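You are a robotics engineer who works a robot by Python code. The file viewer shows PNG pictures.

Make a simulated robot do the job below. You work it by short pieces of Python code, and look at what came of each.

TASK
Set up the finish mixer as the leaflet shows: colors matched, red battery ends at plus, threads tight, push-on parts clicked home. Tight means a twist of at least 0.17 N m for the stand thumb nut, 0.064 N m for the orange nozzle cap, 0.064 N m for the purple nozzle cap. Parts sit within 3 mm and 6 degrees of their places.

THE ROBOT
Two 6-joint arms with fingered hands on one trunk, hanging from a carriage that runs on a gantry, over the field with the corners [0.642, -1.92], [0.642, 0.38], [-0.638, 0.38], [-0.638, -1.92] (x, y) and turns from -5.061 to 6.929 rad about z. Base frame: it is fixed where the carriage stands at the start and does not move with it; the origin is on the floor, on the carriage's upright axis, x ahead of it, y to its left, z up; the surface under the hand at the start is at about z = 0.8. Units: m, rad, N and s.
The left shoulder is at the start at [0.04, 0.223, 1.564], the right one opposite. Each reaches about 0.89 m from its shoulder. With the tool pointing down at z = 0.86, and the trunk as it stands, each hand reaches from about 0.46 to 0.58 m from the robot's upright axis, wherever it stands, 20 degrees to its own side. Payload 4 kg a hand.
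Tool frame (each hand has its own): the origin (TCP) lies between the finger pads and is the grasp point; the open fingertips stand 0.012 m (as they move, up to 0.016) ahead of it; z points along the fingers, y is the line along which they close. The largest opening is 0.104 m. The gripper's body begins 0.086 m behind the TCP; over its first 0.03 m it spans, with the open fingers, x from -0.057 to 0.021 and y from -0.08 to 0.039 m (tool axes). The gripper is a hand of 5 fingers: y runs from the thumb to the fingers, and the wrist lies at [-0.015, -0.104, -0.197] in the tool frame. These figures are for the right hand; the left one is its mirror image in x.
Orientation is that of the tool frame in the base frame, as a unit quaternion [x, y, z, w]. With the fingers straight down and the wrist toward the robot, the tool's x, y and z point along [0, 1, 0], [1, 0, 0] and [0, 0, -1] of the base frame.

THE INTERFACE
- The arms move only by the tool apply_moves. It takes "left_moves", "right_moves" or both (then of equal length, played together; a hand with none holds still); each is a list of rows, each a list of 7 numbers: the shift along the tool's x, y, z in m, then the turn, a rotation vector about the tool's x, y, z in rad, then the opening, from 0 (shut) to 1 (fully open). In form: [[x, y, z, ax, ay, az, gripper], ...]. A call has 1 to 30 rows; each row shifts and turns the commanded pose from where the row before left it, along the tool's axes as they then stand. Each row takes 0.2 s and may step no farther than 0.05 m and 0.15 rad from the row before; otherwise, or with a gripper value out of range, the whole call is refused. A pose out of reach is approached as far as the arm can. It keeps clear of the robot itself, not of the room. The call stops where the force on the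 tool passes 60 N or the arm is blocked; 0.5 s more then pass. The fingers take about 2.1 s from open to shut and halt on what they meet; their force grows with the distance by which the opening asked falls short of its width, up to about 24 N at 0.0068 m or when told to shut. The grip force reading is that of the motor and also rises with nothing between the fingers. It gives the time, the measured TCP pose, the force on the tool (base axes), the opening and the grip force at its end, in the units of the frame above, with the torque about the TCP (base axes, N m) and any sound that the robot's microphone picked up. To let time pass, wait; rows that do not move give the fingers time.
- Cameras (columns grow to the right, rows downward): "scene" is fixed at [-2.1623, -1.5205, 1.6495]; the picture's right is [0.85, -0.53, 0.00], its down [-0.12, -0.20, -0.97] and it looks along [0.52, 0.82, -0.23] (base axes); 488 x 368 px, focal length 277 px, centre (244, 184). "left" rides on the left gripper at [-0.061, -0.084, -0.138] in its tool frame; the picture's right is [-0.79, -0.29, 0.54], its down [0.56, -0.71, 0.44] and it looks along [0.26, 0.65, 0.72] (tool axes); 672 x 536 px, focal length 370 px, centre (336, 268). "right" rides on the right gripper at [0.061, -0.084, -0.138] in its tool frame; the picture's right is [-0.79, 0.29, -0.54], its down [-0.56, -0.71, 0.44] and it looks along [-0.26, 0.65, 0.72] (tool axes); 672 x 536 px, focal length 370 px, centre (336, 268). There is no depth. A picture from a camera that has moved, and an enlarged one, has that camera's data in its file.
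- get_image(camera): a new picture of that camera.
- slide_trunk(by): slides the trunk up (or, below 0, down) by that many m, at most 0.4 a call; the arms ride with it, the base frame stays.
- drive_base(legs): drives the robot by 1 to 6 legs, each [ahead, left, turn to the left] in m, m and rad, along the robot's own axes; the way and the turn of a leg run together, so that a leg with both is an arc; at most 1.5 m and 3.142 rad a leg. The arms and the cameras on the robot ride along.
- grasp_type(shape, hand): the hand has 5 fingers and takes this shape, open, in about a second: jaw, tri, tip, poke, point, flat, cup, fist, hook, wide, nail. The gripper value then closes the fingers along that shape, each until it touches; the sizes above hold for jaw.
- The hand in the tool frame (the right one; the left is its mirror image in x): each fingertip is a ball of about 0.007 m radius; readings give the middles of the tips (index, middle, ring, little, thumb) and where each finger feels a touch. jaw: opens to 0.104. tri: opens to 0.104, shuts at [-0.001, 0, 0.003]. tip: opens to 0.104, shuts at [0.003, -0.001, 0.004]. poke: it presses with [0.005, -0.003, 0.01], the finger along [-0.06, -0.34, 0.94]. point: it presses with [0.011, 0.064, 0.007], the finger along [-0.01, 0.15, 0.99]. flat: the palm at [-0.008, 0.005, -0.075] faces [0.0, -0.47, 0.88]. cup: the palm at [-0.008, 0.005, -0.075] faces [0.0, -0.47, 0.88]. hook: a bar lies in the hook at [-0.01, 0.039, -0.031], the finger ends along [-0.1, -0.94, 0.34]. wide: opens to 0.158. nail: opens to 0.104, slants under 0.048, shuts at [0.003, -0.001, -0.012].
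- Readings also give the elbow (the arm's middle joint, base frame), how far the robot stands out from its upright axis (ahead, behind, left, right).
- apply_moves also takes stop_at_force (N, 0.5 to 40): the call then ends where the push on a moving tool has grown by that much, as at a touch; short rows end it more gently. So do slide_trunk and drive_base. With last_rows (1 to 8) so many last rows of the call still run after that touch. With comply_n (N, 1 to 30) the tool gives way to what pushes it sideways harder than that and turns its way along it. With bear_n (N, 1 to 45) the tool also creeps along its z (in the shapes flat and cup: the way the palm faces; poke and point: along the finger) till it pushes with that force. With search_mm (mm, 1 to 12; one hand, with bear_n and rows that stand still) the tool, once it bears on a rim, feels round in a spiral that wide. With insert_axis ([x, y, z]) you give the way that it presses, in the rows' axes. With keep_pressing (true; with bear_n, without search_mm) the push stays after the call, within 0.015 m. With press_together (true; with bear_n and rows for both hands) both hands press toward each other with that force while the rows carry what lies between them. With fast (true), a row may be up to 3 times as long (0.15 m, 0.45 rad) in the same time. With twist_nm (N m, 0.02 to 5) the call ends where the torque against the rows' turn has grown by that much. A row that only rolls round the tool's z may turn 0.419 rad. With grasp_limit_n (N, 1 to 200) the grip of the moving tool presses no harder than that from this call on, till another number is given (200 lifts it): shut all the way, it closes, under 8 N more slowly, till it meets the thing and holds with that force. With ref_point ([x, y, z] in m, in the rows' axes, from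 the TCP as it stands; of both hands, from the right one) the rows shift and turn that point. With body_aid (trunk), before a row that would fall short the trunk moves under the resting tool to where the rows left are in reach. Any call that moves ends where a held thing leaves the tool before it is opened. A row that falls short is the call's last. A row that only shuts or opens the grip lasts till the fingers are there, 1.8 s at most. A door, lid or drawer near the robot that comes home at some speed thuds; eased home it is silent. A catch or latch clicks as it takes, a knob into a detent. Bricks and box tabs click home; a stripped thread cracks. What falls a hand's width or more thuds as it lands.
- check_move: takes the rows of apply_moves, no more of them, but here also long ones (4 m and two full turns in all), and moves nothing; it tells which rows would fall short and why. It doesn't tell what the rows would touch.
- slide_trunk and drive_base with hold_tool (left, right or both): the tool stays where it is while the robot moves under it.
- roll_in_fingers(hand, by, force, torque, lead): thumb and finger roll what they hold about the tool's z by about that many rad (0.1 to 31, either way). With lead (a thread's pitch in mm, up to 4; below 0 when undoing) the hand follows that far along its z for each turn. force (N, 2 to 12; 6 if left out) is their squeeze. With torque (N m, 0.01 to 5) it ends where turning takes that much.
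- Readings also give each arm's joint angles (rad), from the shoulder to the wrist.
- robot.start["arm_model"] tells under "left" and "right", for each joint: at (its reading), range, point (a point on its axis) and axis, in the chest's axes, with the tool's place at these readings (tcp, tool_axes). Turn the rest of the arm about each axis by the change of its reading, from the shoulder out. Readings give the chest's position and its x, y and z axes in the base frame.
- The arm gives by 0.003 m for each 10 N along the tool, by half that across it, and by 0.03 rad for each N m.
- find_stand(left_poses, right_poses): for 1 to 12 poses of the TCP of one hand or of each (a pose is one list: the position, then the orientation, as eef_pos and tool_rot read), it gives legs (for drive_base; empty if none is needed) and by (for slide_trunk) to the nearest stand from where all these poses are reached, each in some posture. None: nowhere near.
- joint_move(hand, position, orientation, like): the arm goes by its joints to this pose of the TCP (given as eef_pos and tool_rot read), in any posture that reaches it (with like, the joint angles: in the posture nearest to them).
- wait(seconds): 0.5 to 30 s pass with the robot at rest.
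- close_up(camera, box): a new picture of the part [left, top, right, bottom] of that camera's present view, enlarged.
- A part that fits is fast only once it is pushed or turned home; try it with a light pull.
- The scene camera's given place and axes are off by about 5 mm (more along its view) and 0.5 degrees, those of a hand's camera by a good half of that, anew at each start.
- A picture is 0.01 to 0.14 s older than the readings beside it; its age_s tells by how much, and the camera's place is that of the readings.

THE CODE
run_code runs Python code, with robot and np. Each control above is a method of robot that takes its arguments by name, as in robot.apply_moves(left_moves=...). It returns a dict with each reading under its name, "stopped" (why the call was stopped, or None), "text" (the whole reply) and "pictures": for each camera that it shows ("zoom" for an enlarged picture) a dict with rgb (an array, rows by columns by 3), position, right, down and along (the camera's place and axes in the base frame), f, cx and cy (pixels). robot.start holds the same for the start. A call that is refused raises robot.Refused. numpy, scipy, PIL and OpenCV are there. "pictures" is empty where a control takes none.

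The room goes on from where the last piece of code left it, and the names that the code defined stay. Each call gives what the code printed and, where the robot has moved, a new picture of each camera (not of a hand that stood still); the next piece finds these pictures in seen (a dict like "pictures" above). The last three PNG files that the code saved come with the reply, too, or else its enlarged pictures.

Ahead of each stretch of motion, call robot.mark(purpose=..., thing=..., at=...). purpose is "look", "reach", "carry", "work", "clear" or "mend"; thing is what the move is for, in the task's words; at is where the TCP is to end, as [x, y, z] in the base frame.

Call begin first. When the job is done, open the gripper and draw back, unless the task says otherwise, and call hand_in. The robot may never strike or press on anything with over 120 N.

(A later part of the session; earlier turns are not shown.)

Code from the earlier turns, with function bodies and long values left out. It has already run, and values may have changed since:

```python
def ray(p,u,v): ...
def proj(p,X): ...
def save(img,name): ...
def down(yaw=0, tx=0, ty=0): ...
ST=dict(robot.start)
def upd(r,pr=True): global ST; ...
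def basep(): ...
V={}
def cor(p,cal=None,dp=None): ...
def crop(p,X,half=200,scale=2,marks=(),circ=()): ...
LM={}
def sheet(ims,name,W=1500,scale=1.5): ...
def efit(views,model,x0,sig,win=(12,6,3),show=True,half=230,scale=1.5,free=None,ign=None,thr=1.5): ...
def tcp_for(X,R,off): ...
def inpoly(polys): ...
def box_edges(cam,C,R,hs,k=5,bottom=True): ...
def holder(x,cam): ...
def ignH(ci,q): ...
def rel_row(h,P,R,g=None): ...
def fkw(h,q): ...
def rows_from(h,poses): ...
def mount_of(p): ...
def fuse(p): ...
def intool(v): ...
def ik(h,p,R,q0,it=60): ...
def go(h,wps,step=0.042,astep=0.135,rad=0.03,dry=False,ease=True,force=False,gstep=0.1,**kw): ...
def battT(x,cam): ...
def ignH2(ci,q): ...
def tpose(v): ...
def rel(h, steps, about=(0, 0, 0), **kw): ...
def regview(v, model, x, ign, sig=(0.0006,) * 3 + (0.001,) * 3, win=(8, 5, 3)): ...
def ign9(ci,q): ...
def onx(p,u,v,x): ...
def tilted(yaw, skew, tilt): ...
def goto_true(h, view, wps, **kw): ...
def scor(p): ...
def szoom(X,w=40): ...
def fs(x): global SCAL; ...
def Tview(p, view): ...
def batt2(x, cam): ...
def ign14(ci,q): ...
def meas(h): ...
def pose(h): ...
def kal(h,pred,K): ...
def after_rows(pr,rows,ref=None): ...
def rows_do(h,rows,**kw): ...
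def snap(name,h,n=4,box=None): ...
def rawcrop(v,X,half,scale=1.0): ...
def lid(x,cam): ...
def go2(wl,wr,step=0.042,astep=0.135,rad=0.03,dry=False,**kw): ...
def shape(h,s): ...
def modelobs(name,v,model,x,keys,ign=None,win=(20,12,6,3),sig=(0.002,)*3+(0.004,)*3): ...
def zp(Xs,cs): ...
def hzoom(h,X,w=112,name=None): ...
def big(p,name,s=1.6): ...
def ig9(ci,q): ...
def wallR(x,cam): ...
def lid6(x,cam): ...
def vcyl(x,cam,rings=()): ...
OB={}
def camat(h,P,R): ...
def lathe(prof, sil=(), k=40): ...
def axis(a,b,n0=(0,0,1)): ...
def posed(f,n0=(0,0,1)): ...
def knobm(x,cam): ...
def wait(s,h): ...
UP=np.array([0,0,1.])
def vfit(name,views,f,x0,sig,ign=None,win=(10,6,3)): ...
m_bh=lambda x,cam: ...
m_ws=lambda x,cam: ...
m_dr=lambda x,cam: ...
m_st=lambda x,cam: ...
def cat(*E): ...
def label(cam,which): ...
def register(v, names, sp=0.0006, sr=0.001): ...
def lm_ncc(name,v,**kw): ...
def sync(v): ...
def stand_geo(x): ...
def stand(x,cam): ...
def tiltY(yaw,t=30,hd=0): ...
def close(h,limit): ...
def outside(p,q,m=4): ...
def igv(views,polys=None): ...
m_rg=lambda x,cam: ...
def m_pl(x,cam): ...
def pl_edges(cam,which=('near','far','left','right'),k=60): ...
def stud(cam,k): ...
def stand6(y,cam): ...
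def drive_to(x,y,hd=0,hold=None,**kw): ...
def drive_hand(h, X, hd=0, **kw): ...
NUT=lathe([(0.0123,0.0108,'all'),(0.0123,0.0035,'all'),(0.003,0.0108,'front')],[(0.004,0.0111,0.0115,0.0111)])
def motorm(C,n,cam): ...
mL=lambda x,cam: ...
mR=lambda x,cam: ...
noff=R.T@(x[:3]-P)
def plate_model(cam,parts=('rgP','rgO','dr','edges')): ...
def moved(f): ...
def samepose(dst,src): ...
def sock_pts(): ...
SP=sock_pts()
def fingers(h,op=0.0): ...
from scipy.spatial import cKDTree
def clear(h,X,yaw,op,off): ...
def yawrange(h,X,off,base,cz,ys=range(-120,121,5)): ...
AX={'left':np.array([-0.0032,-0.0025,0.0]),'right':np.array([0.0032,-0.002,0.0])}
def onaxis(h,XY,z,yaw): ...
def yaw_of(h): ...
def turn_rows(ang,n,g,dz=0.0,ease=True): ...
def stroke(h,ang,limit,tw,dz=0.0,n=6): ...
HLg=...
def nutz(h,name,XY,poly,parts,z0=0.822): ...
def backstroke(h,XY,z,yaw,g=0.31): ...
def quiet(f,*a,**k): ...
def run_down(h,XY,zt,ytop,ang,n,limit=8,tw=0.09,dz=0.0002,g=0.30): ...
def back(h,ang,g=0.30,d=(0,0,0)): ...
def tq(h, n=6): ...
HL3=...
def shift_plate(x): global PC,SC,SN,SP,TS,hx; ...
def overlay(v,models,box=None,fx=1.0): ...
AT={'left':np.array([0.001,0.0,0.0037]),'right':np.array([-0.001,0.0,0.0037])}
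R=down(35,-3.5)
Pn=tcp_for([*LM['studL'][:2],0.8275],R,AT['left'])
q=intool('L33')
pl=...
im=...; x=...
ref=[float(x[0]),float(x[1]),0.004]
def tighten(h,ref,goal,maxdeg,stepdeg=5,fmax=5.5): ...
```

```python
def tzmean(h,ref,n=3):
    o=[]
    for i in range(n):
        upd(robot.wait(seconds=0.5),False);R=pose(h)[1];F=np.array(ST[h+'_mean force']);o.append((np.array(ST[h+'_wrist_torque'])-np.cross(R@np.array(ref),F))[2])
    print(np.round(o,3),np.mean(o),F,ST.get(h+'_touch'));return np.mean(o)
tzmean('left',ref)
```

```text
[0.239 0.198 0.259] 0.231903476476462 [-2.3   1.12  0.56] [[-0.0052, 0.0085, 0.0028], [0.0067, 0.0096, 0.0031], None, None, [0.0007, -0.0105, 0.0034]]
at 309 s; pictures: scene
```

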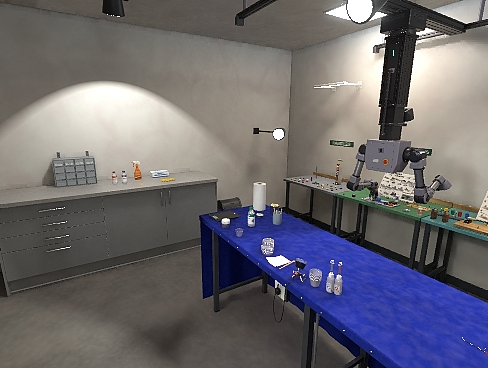

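```python
p=cor(V['R38']);P,R=tpose('L23')
for n,uv in(('mid',(575+60,400+0)),):pass
save(crop(p,P+[0,0,0.03],230,2.5),'a.png')
for n,uv in(('mid',(150+636,400+272)),('ring',(150+704,400+277)),('little',(150+765,400+262))):
    for y in(0.127,0.14):
        d=ray(p,*uv);X=p['position']+d*(y-p['position'][1])/d[1];print(n,R.T@(X-P))
print(V['L23']['tips'])
for bb in [(0.06,-0.25,0),(0.06,-0.28,0),(0.06,-0.30,0)]: print(bb,yawrange('left',np.r_[LM['studR'][:2],0.821],noff,np.array(bb),1.374))
for bb in [(0.29,-0.14,0),(0.27,-0.16,0),(0.25,-0.16,0),(0.22,-0.19,0)]: print(bb,yawrange('left',OB['nut2'][:3],noff,np.array(bb),1.374))
```

```text
mid [ 0.0172  0.0309 -0.0249]
mid [ 0.0193  0.0179 -0.0194]
ring [ 0.0346  0.0311 -0.0338]
ring [ 0.0372  0.0181 -0.0285]
little [ 0.0477  0.0312 -0.0476]
little [ 0.0507  0.0183 -0.0427]
[[-0.006   0.002   0.0032]
 [ 0.0098 -0.0015 -0.0577]
 [ 0.0275 -0.0054 -0.0652]
 [ 0.0427 -0.0067 -0.0698]
 [ 0.0033 -0.002   0.0009]]
(0.06, -0.25, 0) (-115, 120)
(0.06, -0.28, 0) (-115, 120)
(0.06, -0.3, 0) (-115, 120)
(0.29, -0.14, 0) (-120, 40)
(0.27, -0.16, 0) (-120, 120)
(0.25, -0.16, 0) (-120, 120)
(0.22, -0.19, 0) (-115, 120)
at 309 s; pictures: a.png
```

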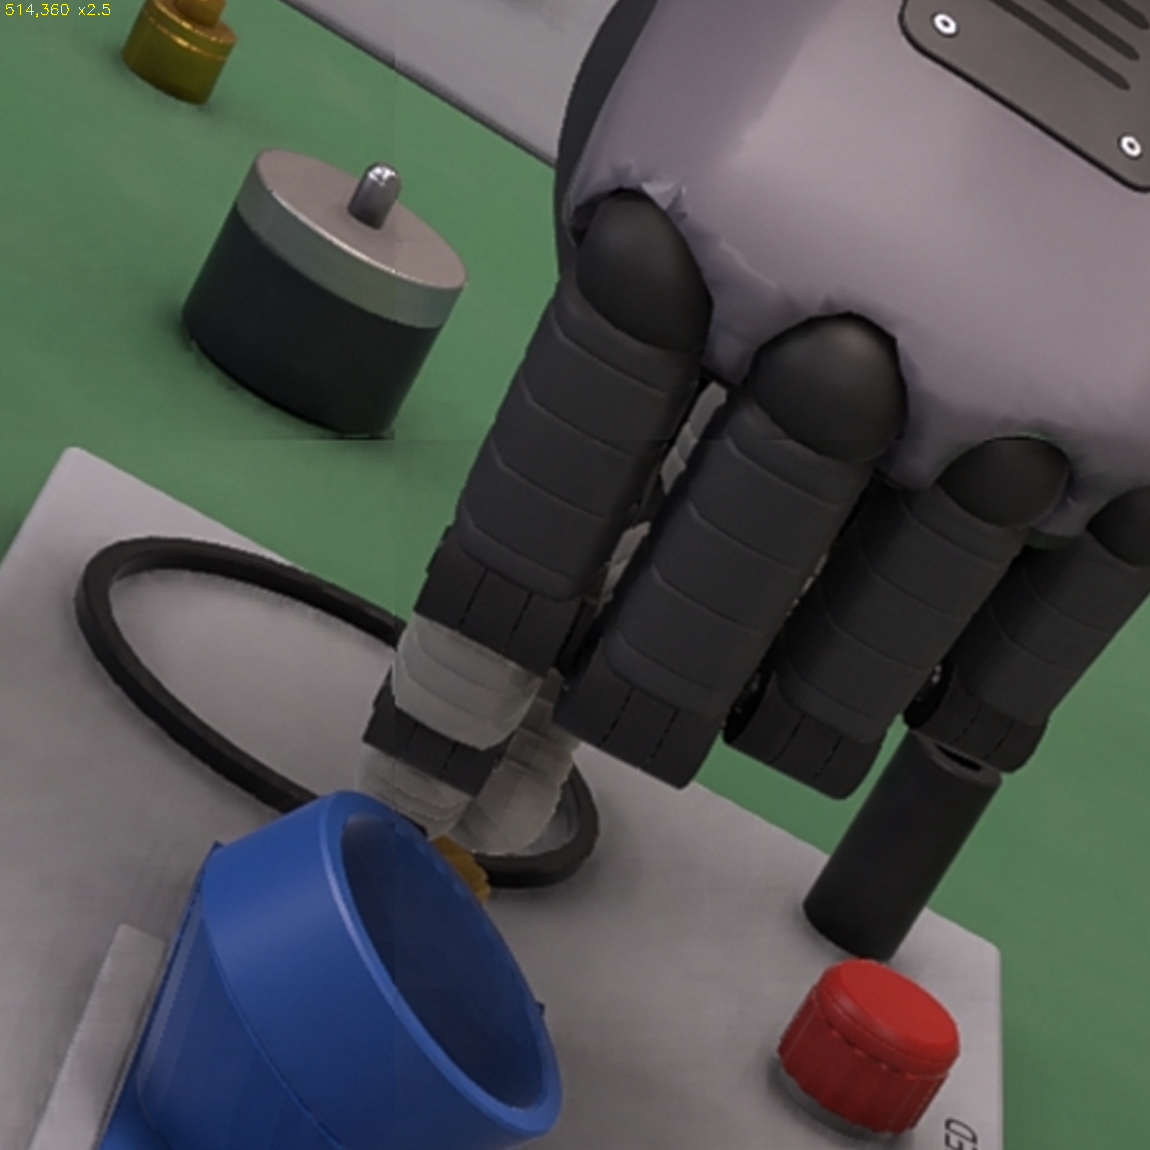

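```python
p,R=pose('left');b,cz=basep()
robot.mark(purpose='clear',thing='stand thumb nut',at=list(p+[0,0,0.06]))
rows_do('left',[[0,0,0,0,0,0,0.32]])
p,R=pose('left')
go('left',[(p+[0,0,0.03],R,0.32),(np.array([b[0]+0.45,b[1]+0.32,0.895]),down(0),0.5)],rad=0.02)
shape('left','tip')
N2=np.r_[OB['nut2'][:2],0.80]
Pg=tcp_for(N2,down(0),[-0.0032,-0.0025,0.0135])
robot.mark(purpose='reach',thing='stand thumb nut',at=list(Pg))
drive_hand('left',Pg)
go('left',[(Pg+[0,0,0.05],down(0),0.55),(Pg+[0,0,0.022],down(0),0.34)],rad=0.01,grasp_limit_n=8)
snap('L35','left');big(V['L35'],'a.png',0.5);print(ST['left_fingertips'])
```

```text
left t 310.1 pos [0.4775 0.1487 0.8329] ypr [ 0.1 -3.5  0. ] F [0.7, -0.7, -0.3] T [0.0, 0.04, 0.0] gap 0.0343 gf 0.0
  | left_mean force: [-0.48, 0.35, 0.28]
  | right_mean force: [-0.27, -0.15, 0.21]
  | left joints allow a turn about the tool's z of: [2.094, -2.443]
left t 311.4 pos [0.5099 0.1438 0.8945] ypr [-0.2  0.   0. ] F [0.1, -0.2, -0.5] T [-0.01, 0.0, 0.0] gap 0.0497 gf 0.0
  | left joints allow a turn about the tool's z of: [1.92, -2.094]
left tip 0.1023 [[-0.011, 0.0564, 0.0036], [0.0094, -0.0034, -0.0441], [0.0255, -0.0073, -0.056], [0.0421, -0.0098, -0.0622], [0.0001, -0.0593, 0.0018]]
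base [ 0.261  -0.1771  0.0029] 1.3746 None L [0.7111 0.142  0.8939] R [ 0.7298 -0.2947  0.9754]
left t 316.4 pos [0.7101 0.1439 0.8353] ypr [-0.  -0.   0.1] F [-0.1, 0.0, -0.1] T [0.04, 0.0, 0.01] gap 0.0384 gf 5.2
  | left joints allow a turn about the tool's z of: [2.269, -2.618]
[[-0.0083, 0.0263, 0.0033], [0.0099, -0.0036, -0.0472], [0.0253, -0.0073, -0.0546], [0.0414, -0.0101, -0.0603], [0.0005, -0.0269, 0.003]]
at 316 s; pictures: scene, right, left, a.png
```

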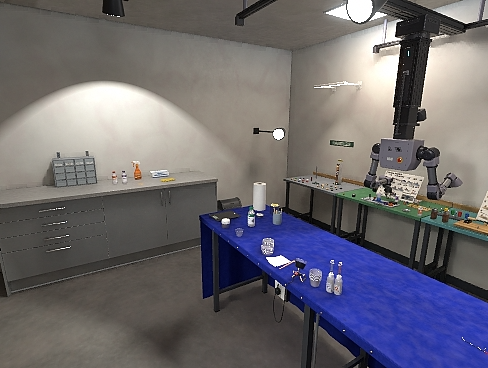

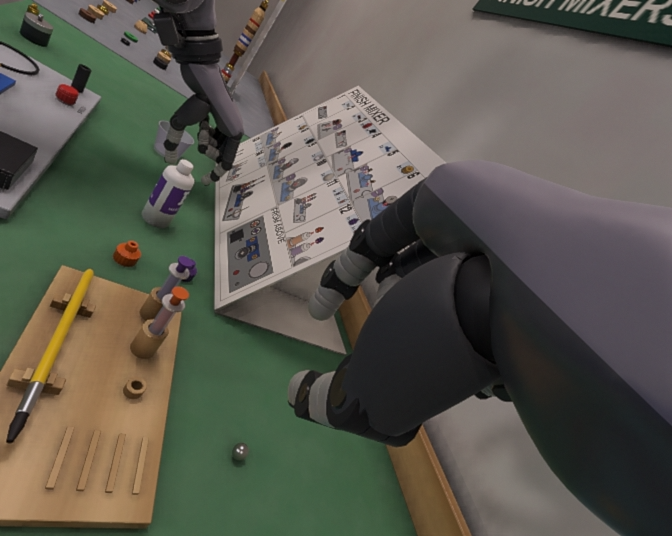

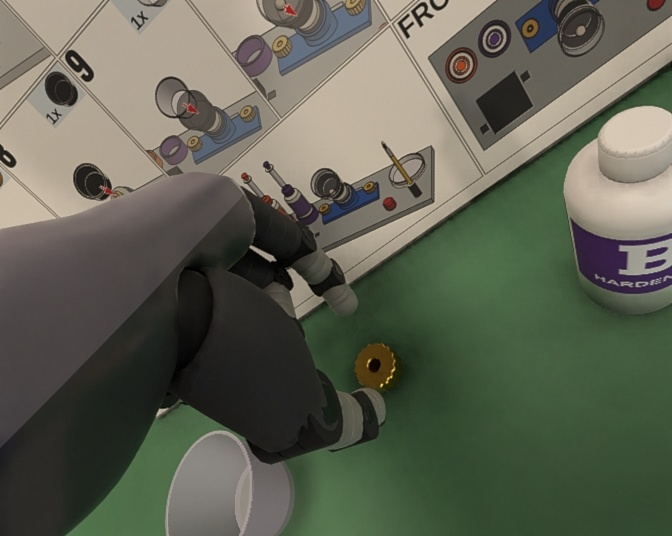

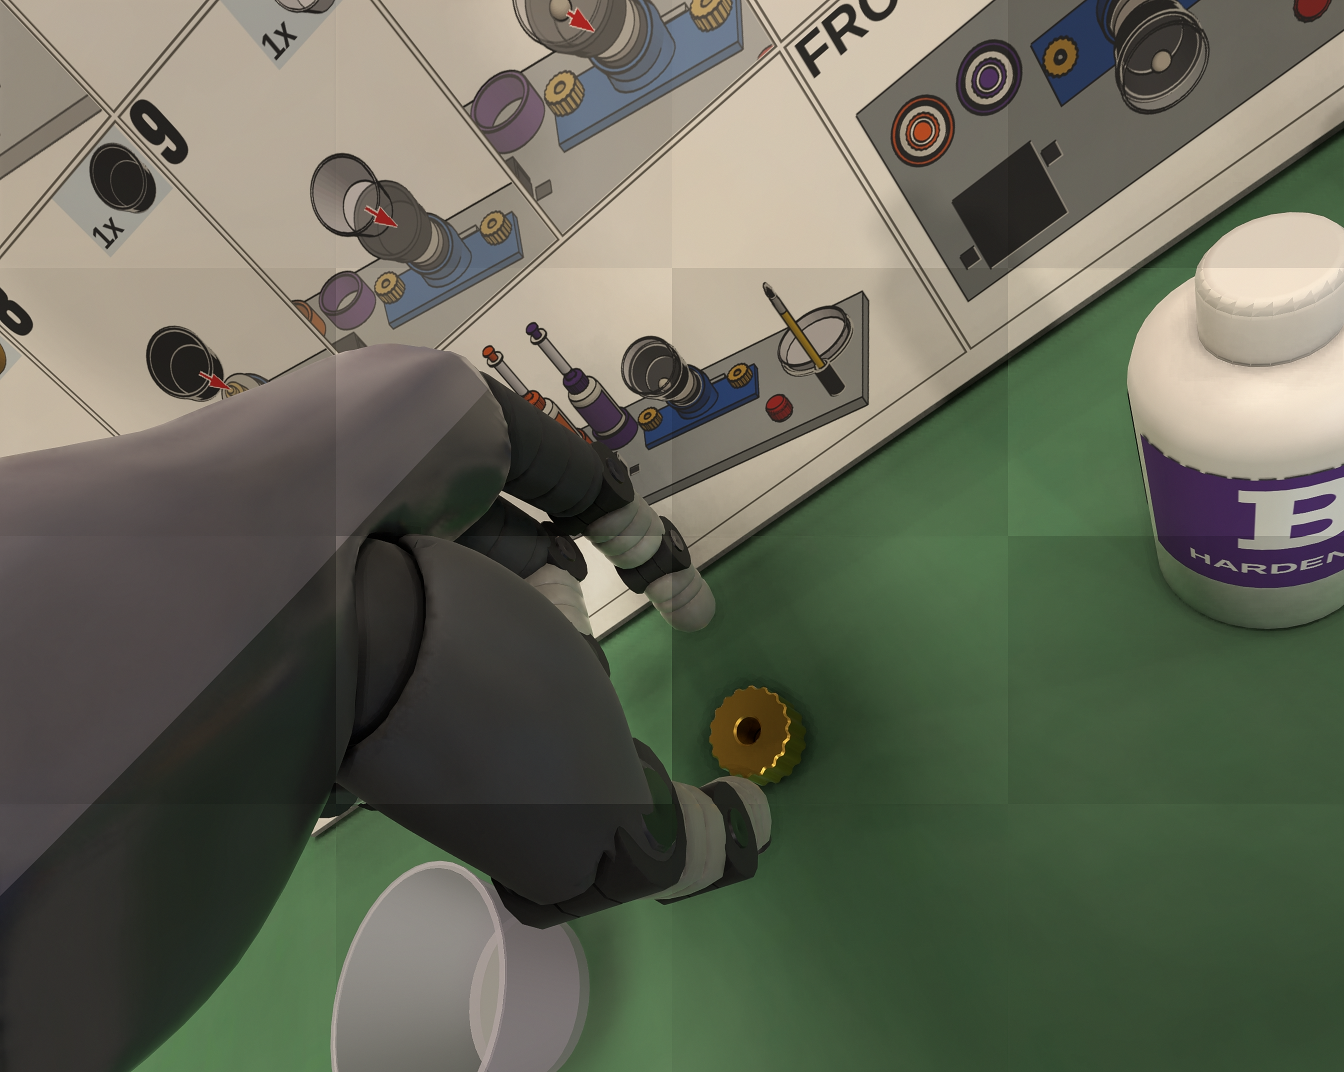

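```python
snap('R41','right')
x,im=efit(['L35'],lambda x,cam:NUT(np.asarray(x[:3]),UP,cam),N2,[0.002,0.002,0.0004],win=(12,6,3),ign=igv(['L35'],{'L35':[HL3]}));print(x);sheet(im,'a.png',scale=0.8)
Pg=tcp_for(np.r_[x[:2],0.80],down(0),[-0.0032,-0.0022,0.0128])
go('left',[(Pg+[0,0,0.012],down(0),0.32),(Pg,down(0),0.31)],step=0.007,rad=0.003,stop_at_force=3)
close('left',8)
robot.mark(purpose='carry',thing='stand thumb nut',at=[*LM['studR'][:2],0.836])
rel('left',[([0,0,0.02],0),([-0.02,0,0.075],0)],step=0.025)
hzoom('left',pose('left')[0]+pose('left')[1]@[-0.003,-0.002,0.008],112,'L36')
pl={'L36':[np.array([(150,0),(400,0),(392,135),(335,120),(290,150),(240,165)]),np.array([(0,350),(220,395),(300,368),(390,390),(440,430),(440,536),(0,536)])]}
x,im=efit([intool('L36')],posed(NUT,(0,0,-1)),[-0.003,-0.002,0.0128,0,0],[0.003,0.003,0.0005,0.05,0.05],win=(14,8,4),ign=igv(['L36'],pl));print(x);sheet(im,'b.png',scale=0.8)
```

```text
[0.7076 0.1405 0.7997]
left t 317.9 pos [0.7101 0.1438 0.813 ] ypr [-0. -0.  0.] F [0.6, -1.0, 0.2] T [0.01, 0.0, -0.01] gap 0.0328 gf 0.0
  | left joints allow a turn about the tool's z of: [2.967, -2.967]
left t 320.0 pos [0.7102 0.1439 0.8132] ypr [-0.  -0.   0.1] F [-0.4, 0.0, -0.4] T [0.0, 0.03, 0.01] gap 0.0156 gf 8.2
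  | left_mean force: [-0.15, -0.14, 0.05]
  | left_touch: [[-0.0062, 0.0091, 0.0044], -, -, -, [0.0001, -0.0118, 0.0033]]
  | right_mean force: [0.09, 0.09, -0.17]
  | left joints allow a turn about the tool's z of: [2.967, -2.967]
  tips [-0.0074, 0.014, 0.0038] [0.0094, -0.0043, -0.0574] [0.0015, -0.0165, 0.0034]
left t 321.4 pos [0.69   0.1443 0.8886] ypr [-0. -0.  0.] F [0.4, 0.4, -0.8] T [0.02, -0.03, -0.01] gap 0.0156 gf 7.9
  | left_touch: [[-0.0068, 0.0096, 0.0042], -, -, -, [0.0, -0.0113, 0.0027]]
  | left joints allow a turn about the tool's z of: [1.92, -2.094]
[-0.0026 -0.0007  0.0152  0.006  -0.0463]
at 321 s; pictures: scene, left, a.png, b.png
```

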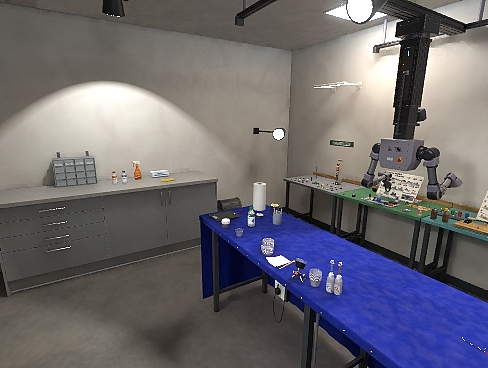

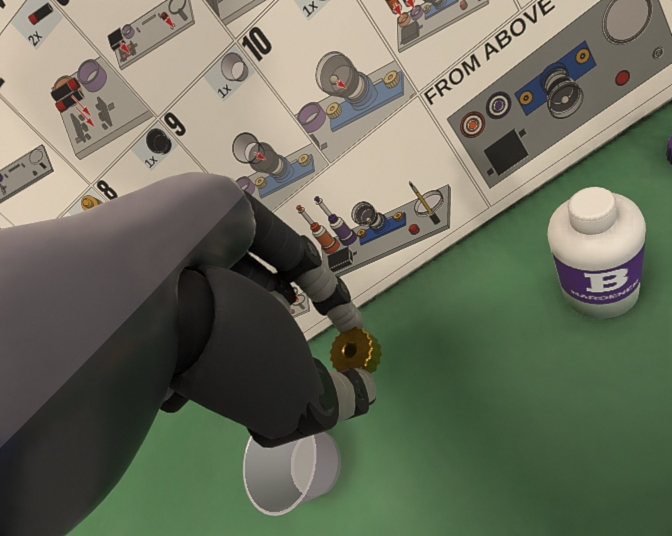

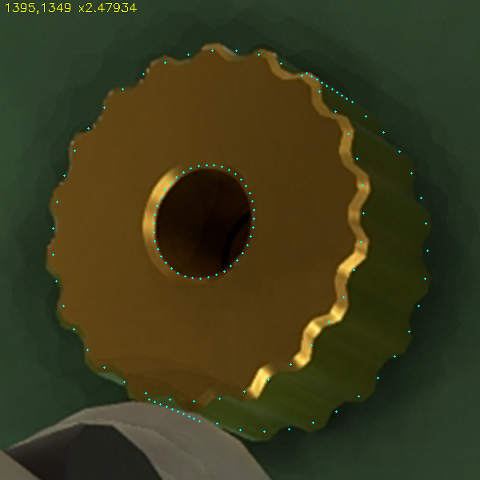

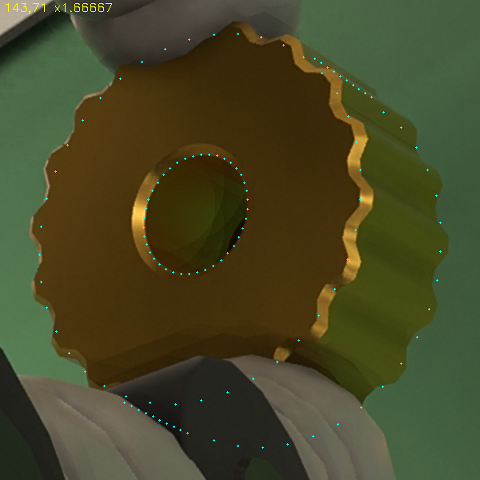

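```python
noff=np.array([-0.003,-0.0015,0.0135])
Pt=tcp_for(LM['studR']+[0,0,0.006],down(25),noff)
robot.mark(purpose='carry',thing='stand thumb nut',at=list(Pt))
drive_hand('left',Pt)
go('left',[(Pt+[0,0,0.012],down(25),0.0),(Pt,down(25),0.0)],step=0.02,rad=0.006)
snap('L37','left');hzoom('right',LM['studR']+[0,0,0.008],168,'R42')
big(V['L37'],'a.png',0.5);big(V['R42'],'b.png')
```

```text
base [ 0.0505 -0.2658  0.0029] 1.3749 None L [0.4815 0.0543 0.8884] R [ 0.5205 -0.3852  0.976 ]
left t 325.3 pos [0.4777 0.0542 0.8485] ypr [25.1  0.1  0.1] F [0.1, -0.2, -0.4] T [-0.05, 0.02, 0.01] gap 0.0174 gf 8.2
  | left_touch: [[-0.0074, 0.0104, 0.0045], -, -, -, [-0.0004, -0.0107, 0.003]]
  | left joints allow a turn about the tool's z of: [2.443, -1.92]
at 325 s; pictures: scene, right, left, a.png, b.png
```

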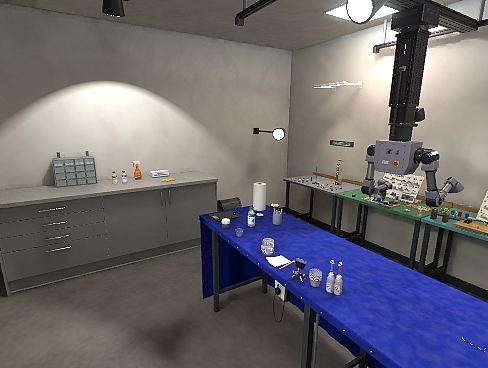

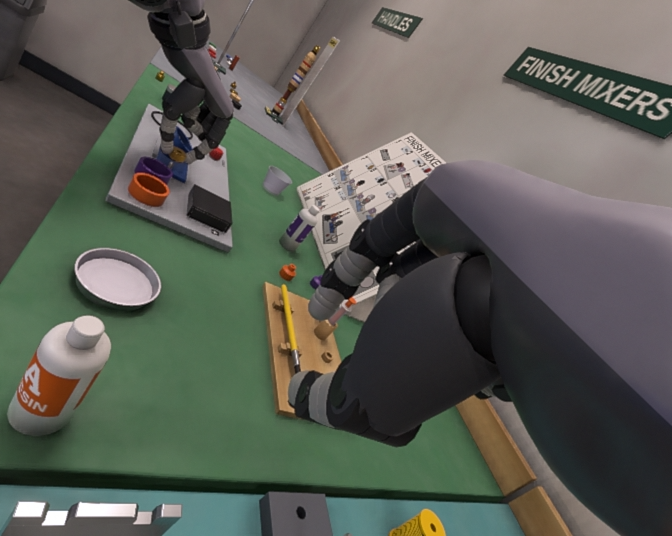

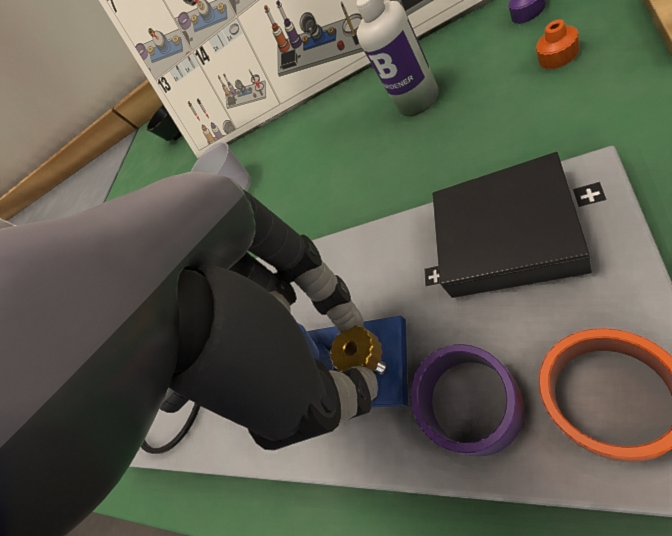

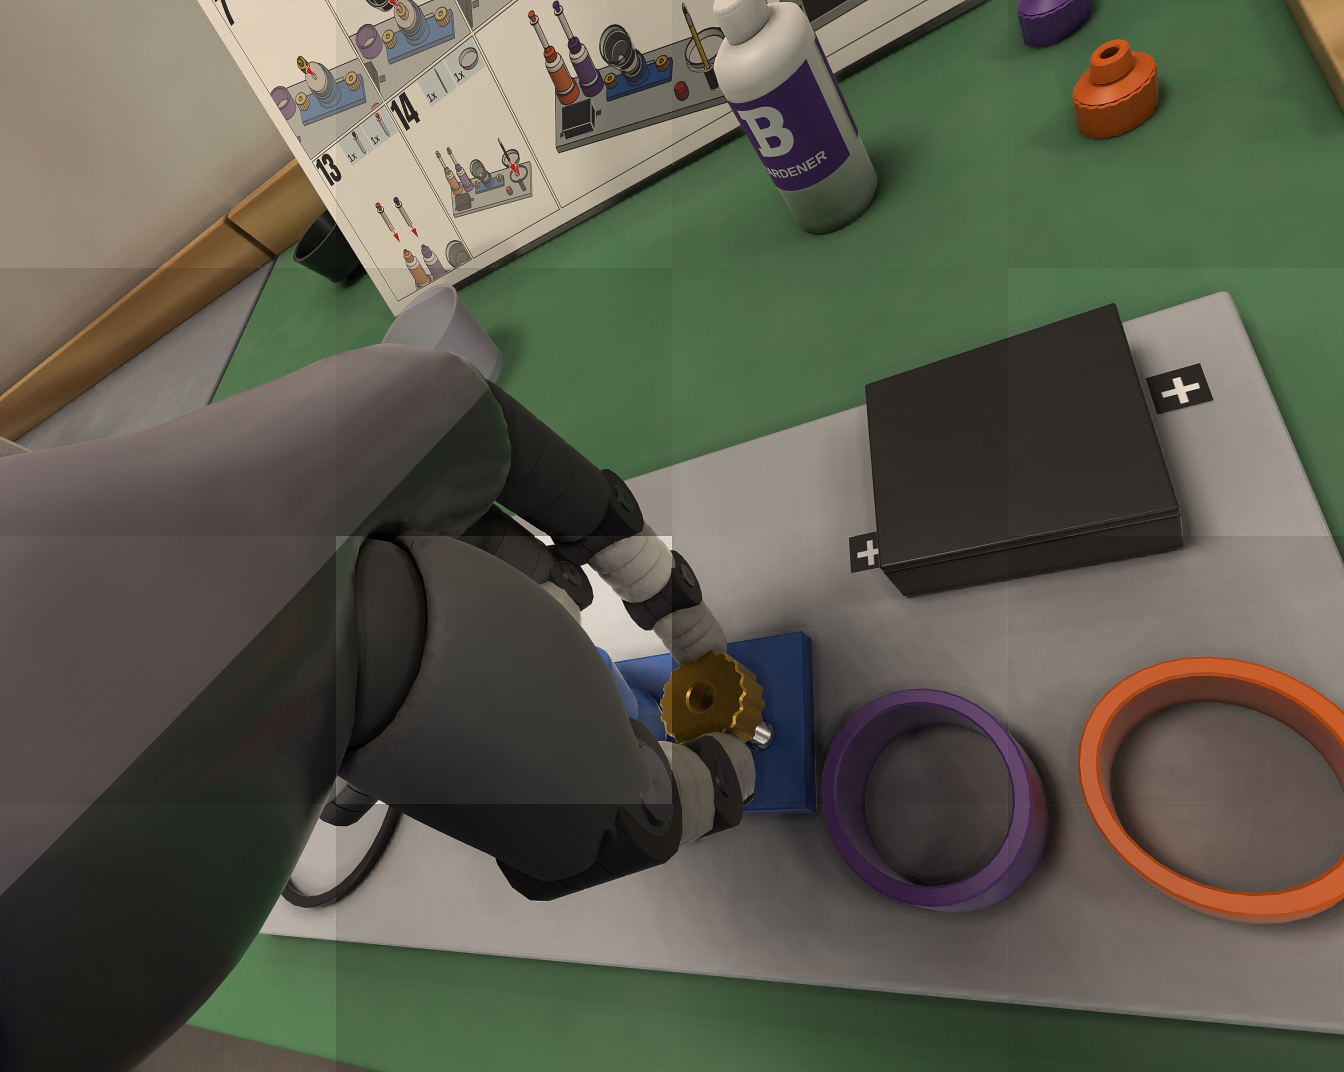

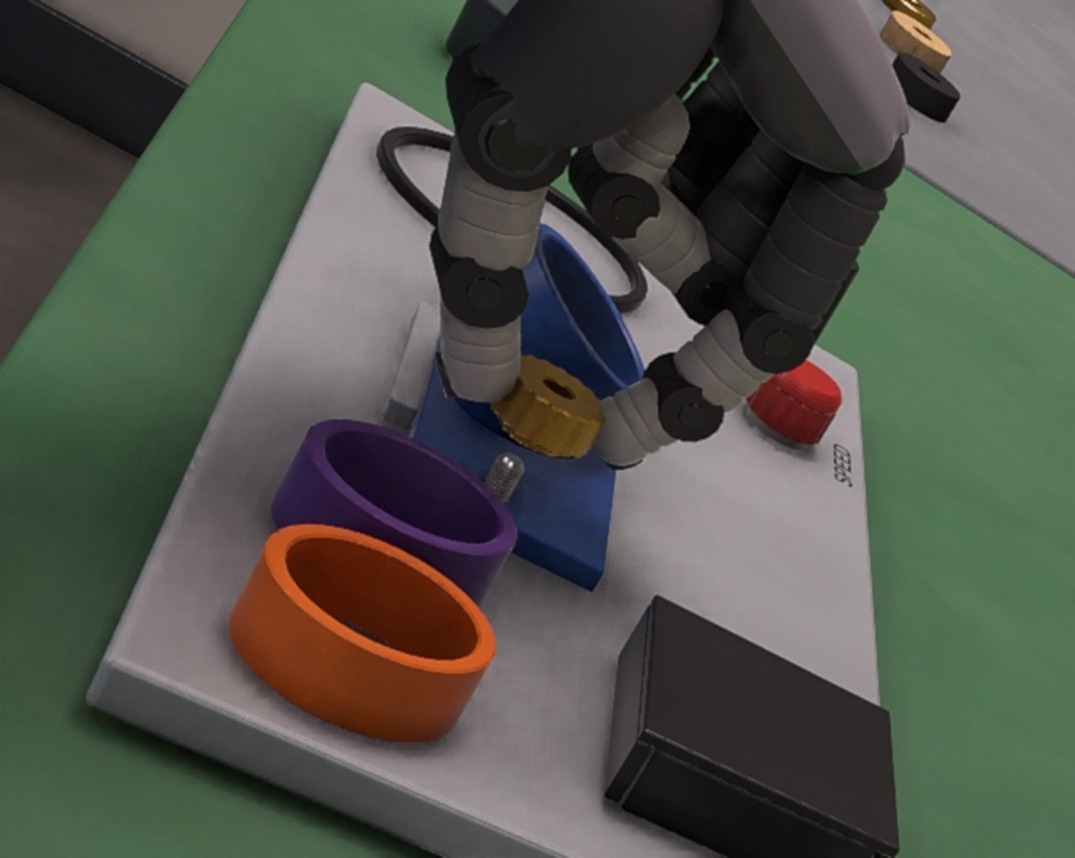

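```python
HLn=np.array([(0,440),(380,335),(480,365),(600,470),(720,620),(760,670),(775,735),(760,820),(720,850),(530,905),(320,830),(130,1072),(0,1072)])/0.5
i1=regview('L37',lambda x,cam:plate_model(cam,('rgP','rgO','dr','edges','R')),None,igv(['L37'],{'L37':[HLn]}),win=(14,8,4))
rp=np.array([(450,0),(900,0),(905,180),(810,370),(720,440),(630,470),(500,440),(430,380),(430,240)])/1.6
i2=regview('R42',lambda x,cam:plate_model(cam,('rgP','rgO','dr','edges','studR')),None,igv(['R42'],{'R42':[rp]}))
hzoom('right',LM['studR']+[0,0,0.008],56,'R43');samepose('R43','R42')
vs=['L37','R43'];P,R=tpose('L37')
pl={'L37':[np.array([(640,745),(700,735),(745,735),(760,770),(700,850),(640,850)])/0.5,np.array([(660,620),(680,662),(710,652),(730,655),(725,610)])/0.5]}
x,im=efit(vs,posed(NUT),[*(P+R@noff),0,0],[0.002]*3+[0.08]*2,win=(14,8,4),ign=igv(vs,pl))
print(x,np.degrees(x[3:]),'vs stud',(x[:3]-LM['studR'])*1e3,'off',R.T@(x[:3]-P))
c=proj(cor(V['L37']),LM['studR']).astype(int)
sheet(im+[overlay('R43',[lambda c:stud(c,'studR')]),overlay('L37',[lambda c:stud(c,'studR')],(c[0]-120,c[1]-120,c[0]+120,c[1]+120),2)],'a.png',scale=1)
```

```text
L37 dp [ 0.2877  0.6049  0.1804 -1.3928 -1.7916 -0.5548]
R42 dp [ 2.2188  1.3674 -0.8066  0.6456 -1.1898  2.805 ]
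[0.4786 0.0503 0.8362 0.02   0.023 ] [1.1435 1.3185] vs stud [ 0.797  -1.0232  7.2805] off [-0.0043 -0.0013  0.0124]
at 325 s; pictures: a.png
```

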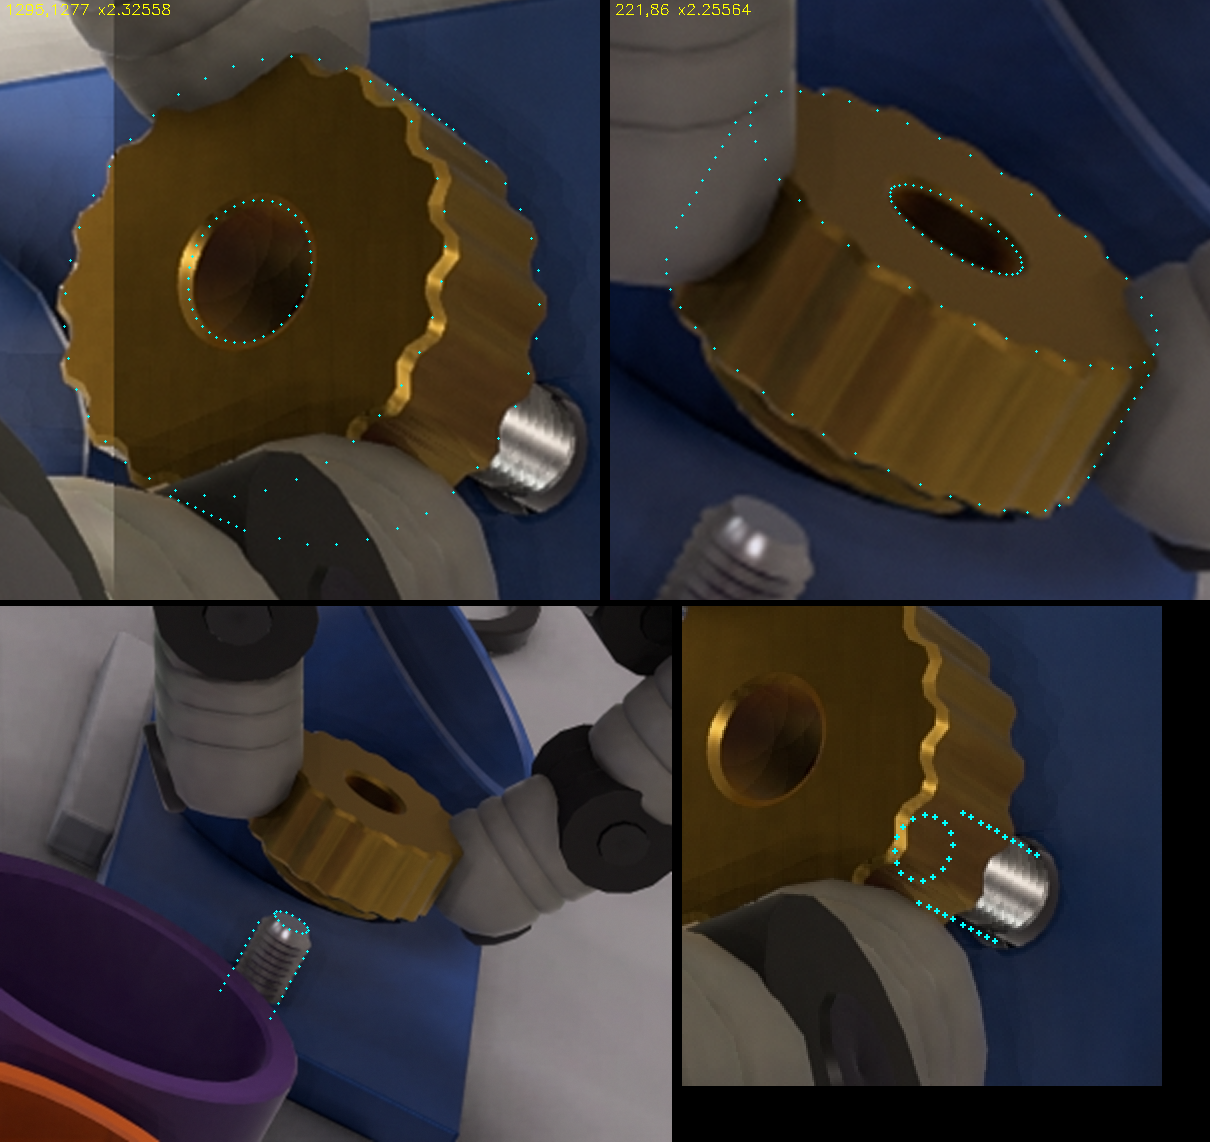

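```python
noff=R.T@(x[:3]-P);sync('L37')
rv=np.degrees(np.cross(axis(x[3],x[4]),UP));d=LM['studR']-x[:3]
robot.mark(purpose='carry',thing='stand thumb nut',at=list(P+d-[0,0,0.005]))
r=rel('left',[([d[0],d[1],-0.003],rv),([d[0],d[1],-0.011],rv),([d[0],d[1],-0.0145],rv)],about=noff,step=0.002,ease=False,rad=0.001,stop_at_force=2.5)
p,R=pose('left');print('nut bottom',p+R@noff)
a=np.linspace(0,2*np.pi,120);RP=np.vstack([np.c_[OB['rgP'][0]+0.021*np.cos(a),OB['rgP'][1]+0.021*np.sin(a),np.full(120,z)] for z in np.arange(0.815,0.8325,0.001)])
TS=cKDTree(np.vstack([SP,RP]))
X=np.r_[LM['studR'][:2],0.820]
for yaw in range(-60,41,5): print(yaw,[float(round(clear('left',X,yaw,op,[-0.0032,-0.0025,0.0128])*1e3,1)) for op in(0,0.005)])
```

```text
left t 327.6 pos [0.4763 0.0549 0.8362] ypr [25.1 -1.7  0.6] F [-1.1, -0.2, 1.4] T [0.0, -0.03, -0.03] gap 0.0181 gf 8.4
  STOPPED: stopped in row 8 (left hand): the force on the tool changed by as much as was asked; the commanded pose now lies on the row's line, as far along as the tool got
  | left_touch: [[-0.0061, 0.0083, 0.0052], -, -, -, [-0.0009, -0.0113, 0.003]]
  | left joints allow a turn about the tool's z of: [2.618, -2.094]
  | stopped in row 8 (left hand): the force on the tool changed by as much as was asked; the commanded pose now lies on the row's line, as far along as the tool got
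nut bottom [0.4773 0.0507 0.8237]
-60 [-3.7, -5.8]
-55 [-2.0, -3.7]
-50 [-0.1, -1.4]
-45 [1.9, 0.8]
-40 [4.0, 3.0]
-35 [5.9, 5.1]
-30 [7.8, 7.4]
-25 [9.7, 9.6]
-20 [11.5, 11.8]
-15 [13.3, 14.0]
-10 [15.0, 16.2]
-5 [16.7, 18.2]
0 [16.4, 16.8]
5 [14.8, 14.8]
10 [13.2, 12.8]
15 [11.4, 10.8]
20 [9.7, 8.7]
25 [8.1, 6.7]
30 [6.4, 4.7]
35 [4.9, 2.8]
40 [3.5, 1.1]
at 328 s; pictures: scene, left
```

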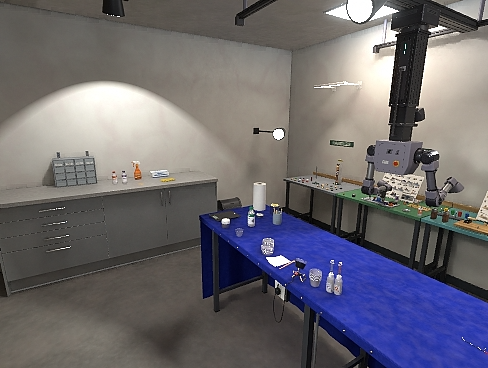

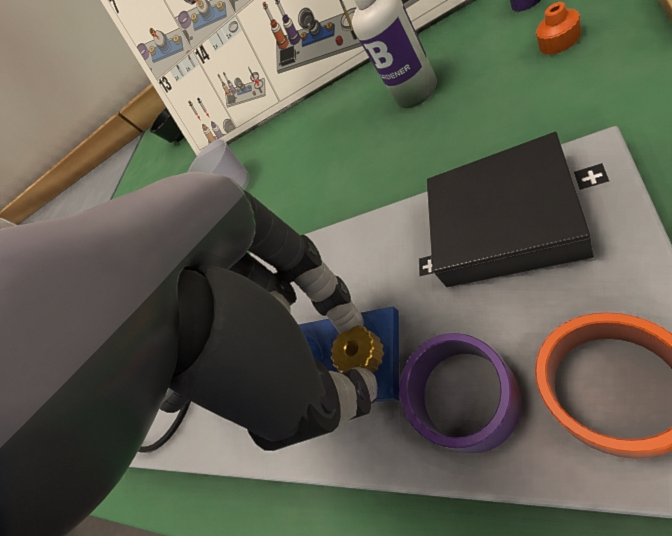

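```python
robot.mark(purpose='work',thing='stand thumb nut',at=list(onaxis('left',LM['studR'],0.833,-41)[0]))
r=rel('left',[([0,0,-0.0005],-65)],about=noff,twist_nm=0.09);tot=65
rows_do('left',[[0,0,0,0,0,0,0.30]])
snap('L38','left');regview('L38',lambda x,cam:plate_model(cam,('rgP','rgO','dr','edges','R')),None,igv(['L38'],{'L38':[HL3]}),win=(14,8,4));sync('L38')
print(pose('left')[0]+pose('left')[1]@AX['left'])
go('left',[(*onaxis('left',LM['studR'],0.8350,34),0.30)],astep=0.145)
r=stroke('left',75,8,0.09,0.0003);tot+=75
x,im=nutz('left','L39',LM['studR'],HLg,('rgP','rgO','dr','edges','R'),0.823);sync('L39');big(V['L39'],'a.png',0.5);sheet(im,'b.png',scale=0.8)
```

```text
left t 329.9 pos [0.482  0.0539 0.8361] ypr [-40.1  -1.9   0.7] F [-1.0, -2.1, 3.2] T [-0.02, 0.03, 0.0] gap 0.0176 gf 7.7
  | left_touch: [[-0.006, 0.0088, 0.0043], -, -, -, [-0.0004, -0.0119, 0.0029]]
  | left joints allow a turn about the tool's z of: [1.396, -3.142]
left t 331.4 pos [0.4822 0.0544 0.8354] ypr [-40.1  -1.8   0.7] F [0.6, 0.5, -0.6] T [0.0, -0.01, -0.04] gap 0.0316 gf 0.0
  | left_mean force: [-0.1, -0.48, 1.01]
  | right_mean force: [-0.17, 0.02, 0.01]
  | left joints allow a turn about the tool's z of: [1.396, -3.142]
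L38 dp [0.0119 0.0879 0.0665 1.0403 1.5165 1.8914]
[0.4783 0.0537 0.8353]
left t 334.1 pos [0.4781 0.0551 0.8348] ypr [34.   0.2  0.2] F [0.1, 0.3, 0.6] T [0.01, 0.02, 0.03] gap 0.032 gf 0.1
  | left joints allow a turn about the tool's z of: [2.618, -1.92]
left t 336.8 pos [0.4818 0.0514 0.8345] ypr [-41.    0.2   0.1] F [0.0, -0.6, 1.1] T [0.01, -0.01, 0.06] gap 0.0163 gf 8.3
  | left_touch: [[-0.005, 0.0074, 0.0038], -, -, -, [-0.0003, -0.0133, 0.0032]]
  | left joints allow a turn about the tool's z of: [1.396, -3.142]
  turned 75.0 [-0.0067, 0.012, 0.0046] [0.0004, -0.0179, 0.0029]
L39 dp [0.2094 0.7688 0.3525 0.3075 0.3242 1.4937]
nut [0.4778 0.0511 0.8237 0.024  0.0008]
at 337 s; pictures: scene, left, a.png, b.png
```

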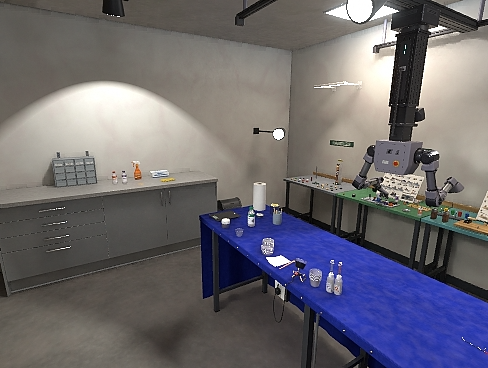

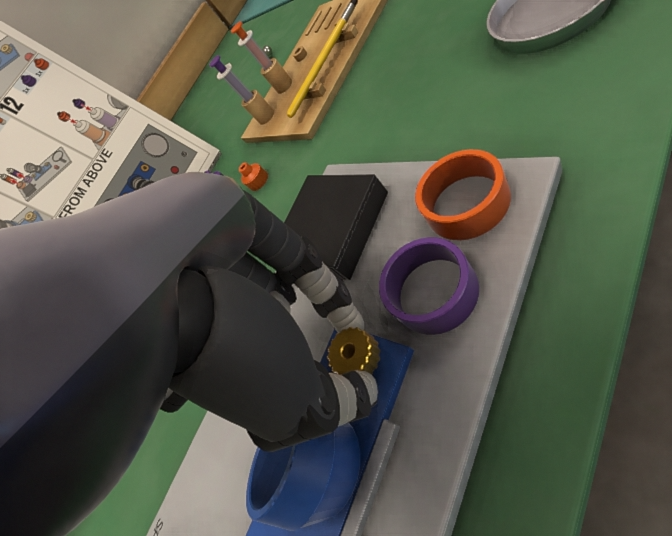

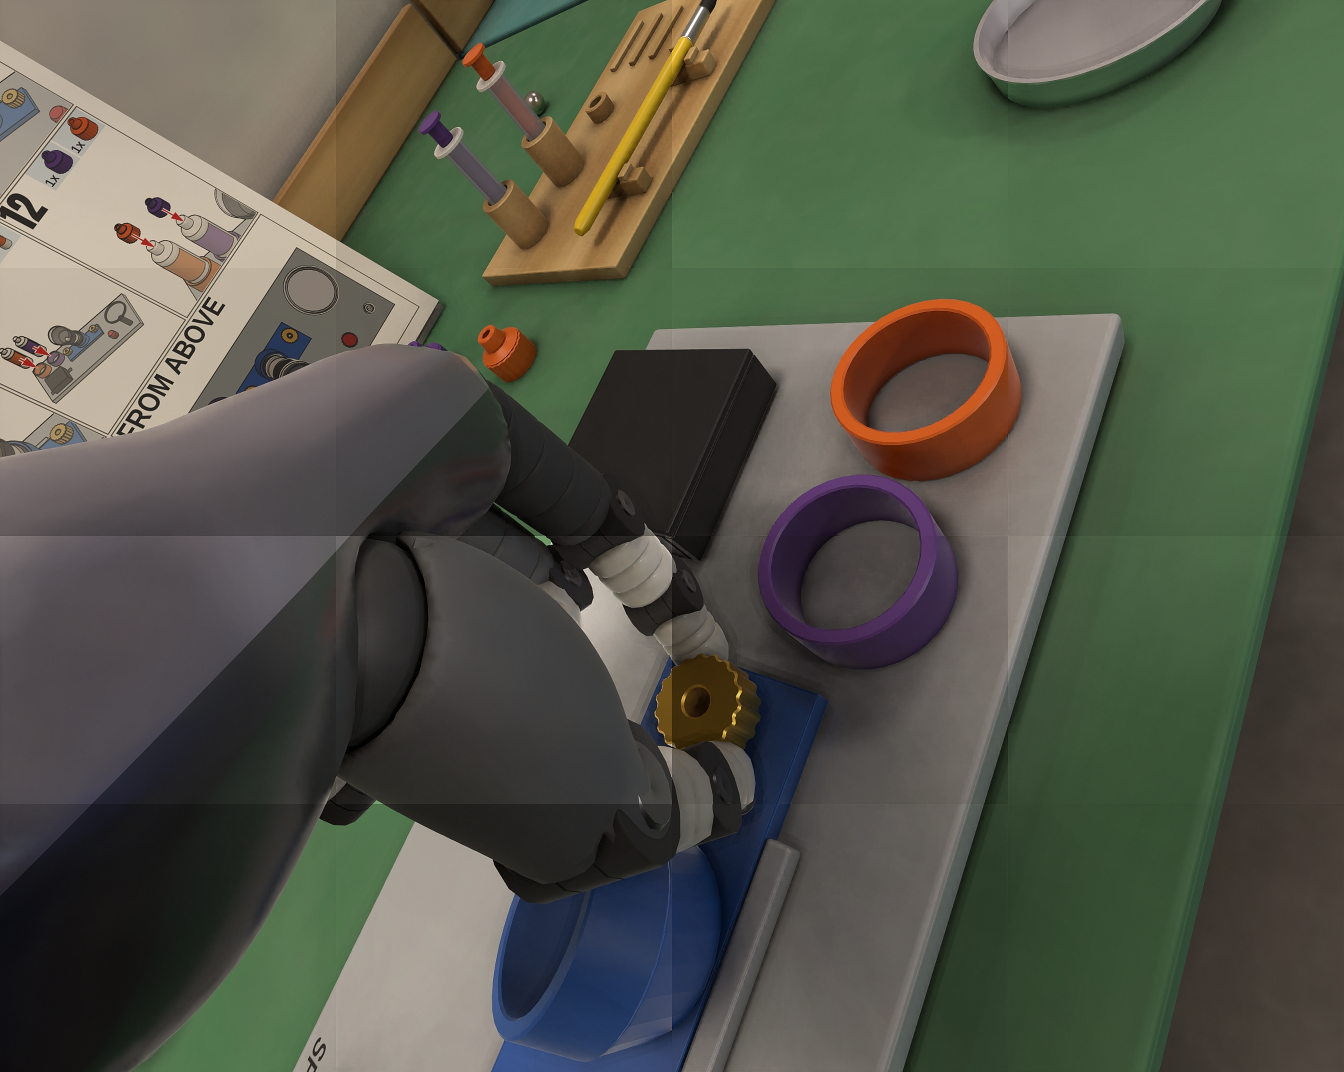

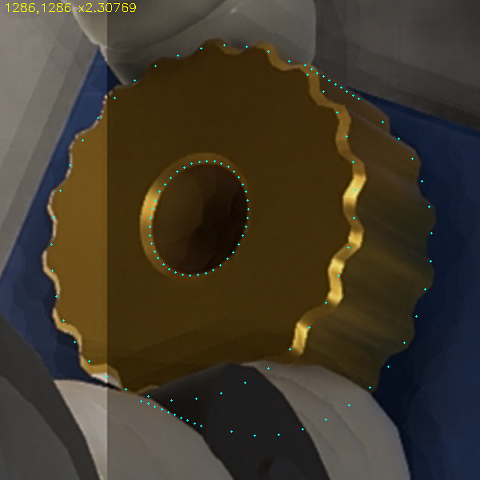

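```python
zn=x[2]
for k in range(4):
    t,r=run_down('left',LM['studR'],lambda i:max(0.8328,zn+0.0112-0.0002*i),34,75,3,dz=0.0002,g=0.28);tot+=t
    x,im=quiet(nutz,'left','L40',LM['studR'],HLg,('rgP','rgO','dr','edges','R'),zn-0.0006);sync('L40');zn=x[2]
    P,R=pose('left');print('tot',tot,'nut',x,'axis',P+R@AX['left'],V['L40']['dp']*1e3)
    if r['stopped'] or t<220: break
sheet(im,'b.png',scale=0.8)
```

```text
0 t 341.8 open 0.0286 turned 75 axis [0.4778 0.0507 0.835 ] F [0.9, -0.7, 0.0] T [0.0, 0.0, 0.04] gap 0.0133 gf 7.9  []
1 t 347.2 open 0.0253 turned 75 axis [0.4776 0.0508 0.8344] F [0.4, -0.7, 0.5] T [-0.03, 0.0, 0.02] gap 0.0138 gf 8.0  []
2 t 352.2 open 0.0306 turned 75 axis [0.4775 0.0504 0.8346] F [0.1, -0.9, 0.0] T [-0.02, 0.0, 0.0] gap 0.017 gf 3.7  []
tot 364.86313531478163 nut [ 0.4778  0.0512  0.823   0.0253 -0.0027] axis [0.478  0.0511 0.8347] [ 0.4662  0.7144  0.0946 -0.8587  1.5347  1.5667]
0 t 357.1 open 0.0271 turned 75 axis [0.4774 0.051  0.8342] F [0.2, 0.1, 0.1] T [-0.01, 0.02, 0.01] gap 0.016 gf 7.9  []
1 t 362.1 open 0.0287 turned 75 axis [0.4777 0.0509 0.8339] F [-0.1, -1.4, 0.3] T [-0.02, 0.01, 0.04] gap 0.0167 gf 3.3  []
2 t 367.1 open 0.0311 turned 75 axis [0.4779 0.0506 0.8336] F [0.2, 0.8, -0.2] T [0.04, 0.0, 0.01] gap 0.0162 gf 7.6  []
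tot 589.9575872462775 nut [0.4778 0.0511 0.8222 0.0371 0.0041] axis [0.4781 0.0515 0.8342] [ 0.1787  0.8771  0.5351  1.1214 -0.1533  0.7114]
0 t 371.7 open 0.0284 turned 75 axis [0.4772 0.0506 0.8334] F [0.0, -0.5, -0.3] T [0.0, 0.01, -0.01] gap 0.018 gf 3.1  []
1 t 377.0 open 0.0316 turned 75 axis [0.478  0.0507 0.8339] F [0.9, -3.3, 0.2] T [-0.02, 0.02, 0.03] gap 0.018 gf 7.8  []
2 t 382.0 open 0.0281 turned 75 axis [0.4778 0.0512 0.8328] F [0.6, 2.7, 0.4] T [0.03, 0.0, -0.01] gap 0.0173 gf 2.9  []
tot 815.2987870507804 nut [0.4778 0.0511 0.8218 0.0211 0.004 ] axis [0.4784 0.0521 0.8333] [0.5731 0.884  0.4628 0.3561 2.2204 1.4873]
0 t 387.2 open 0.0301 turned 75 axis [0.4772 0.0508 0.8324] F [-1.0, -2.3, -1.3] T [-0.02, 0.02, 0.01] gap 0.0173 gf 7.1  []
1 t 391.8 open 0.0292 turned 75 axis [0.4769 0.0505 0.8331] F [-0.8, -1.1, -0.1] T [0.02, 0.01, 0.02] gap 0.016 gf 7.9  []
2 t 396.9 open 0.0287 turned 75 axis [0.4778 0.0511 0.833 ] F [-0.9, -1.0, 0.2] T [0.0, 0.03, 0.0] gap 0.0158 gf 7.8  []
tot 1040.0644122042286 nut [0.4778 0.0511 0.8213 0.0239 0.0007] axis [0.4779 0.0521 0.8329] [ 0.1035  0.9524 -0.0459  2.6554  2.0801  2.5023]
at 397 s; pictures: scene, b.png
```

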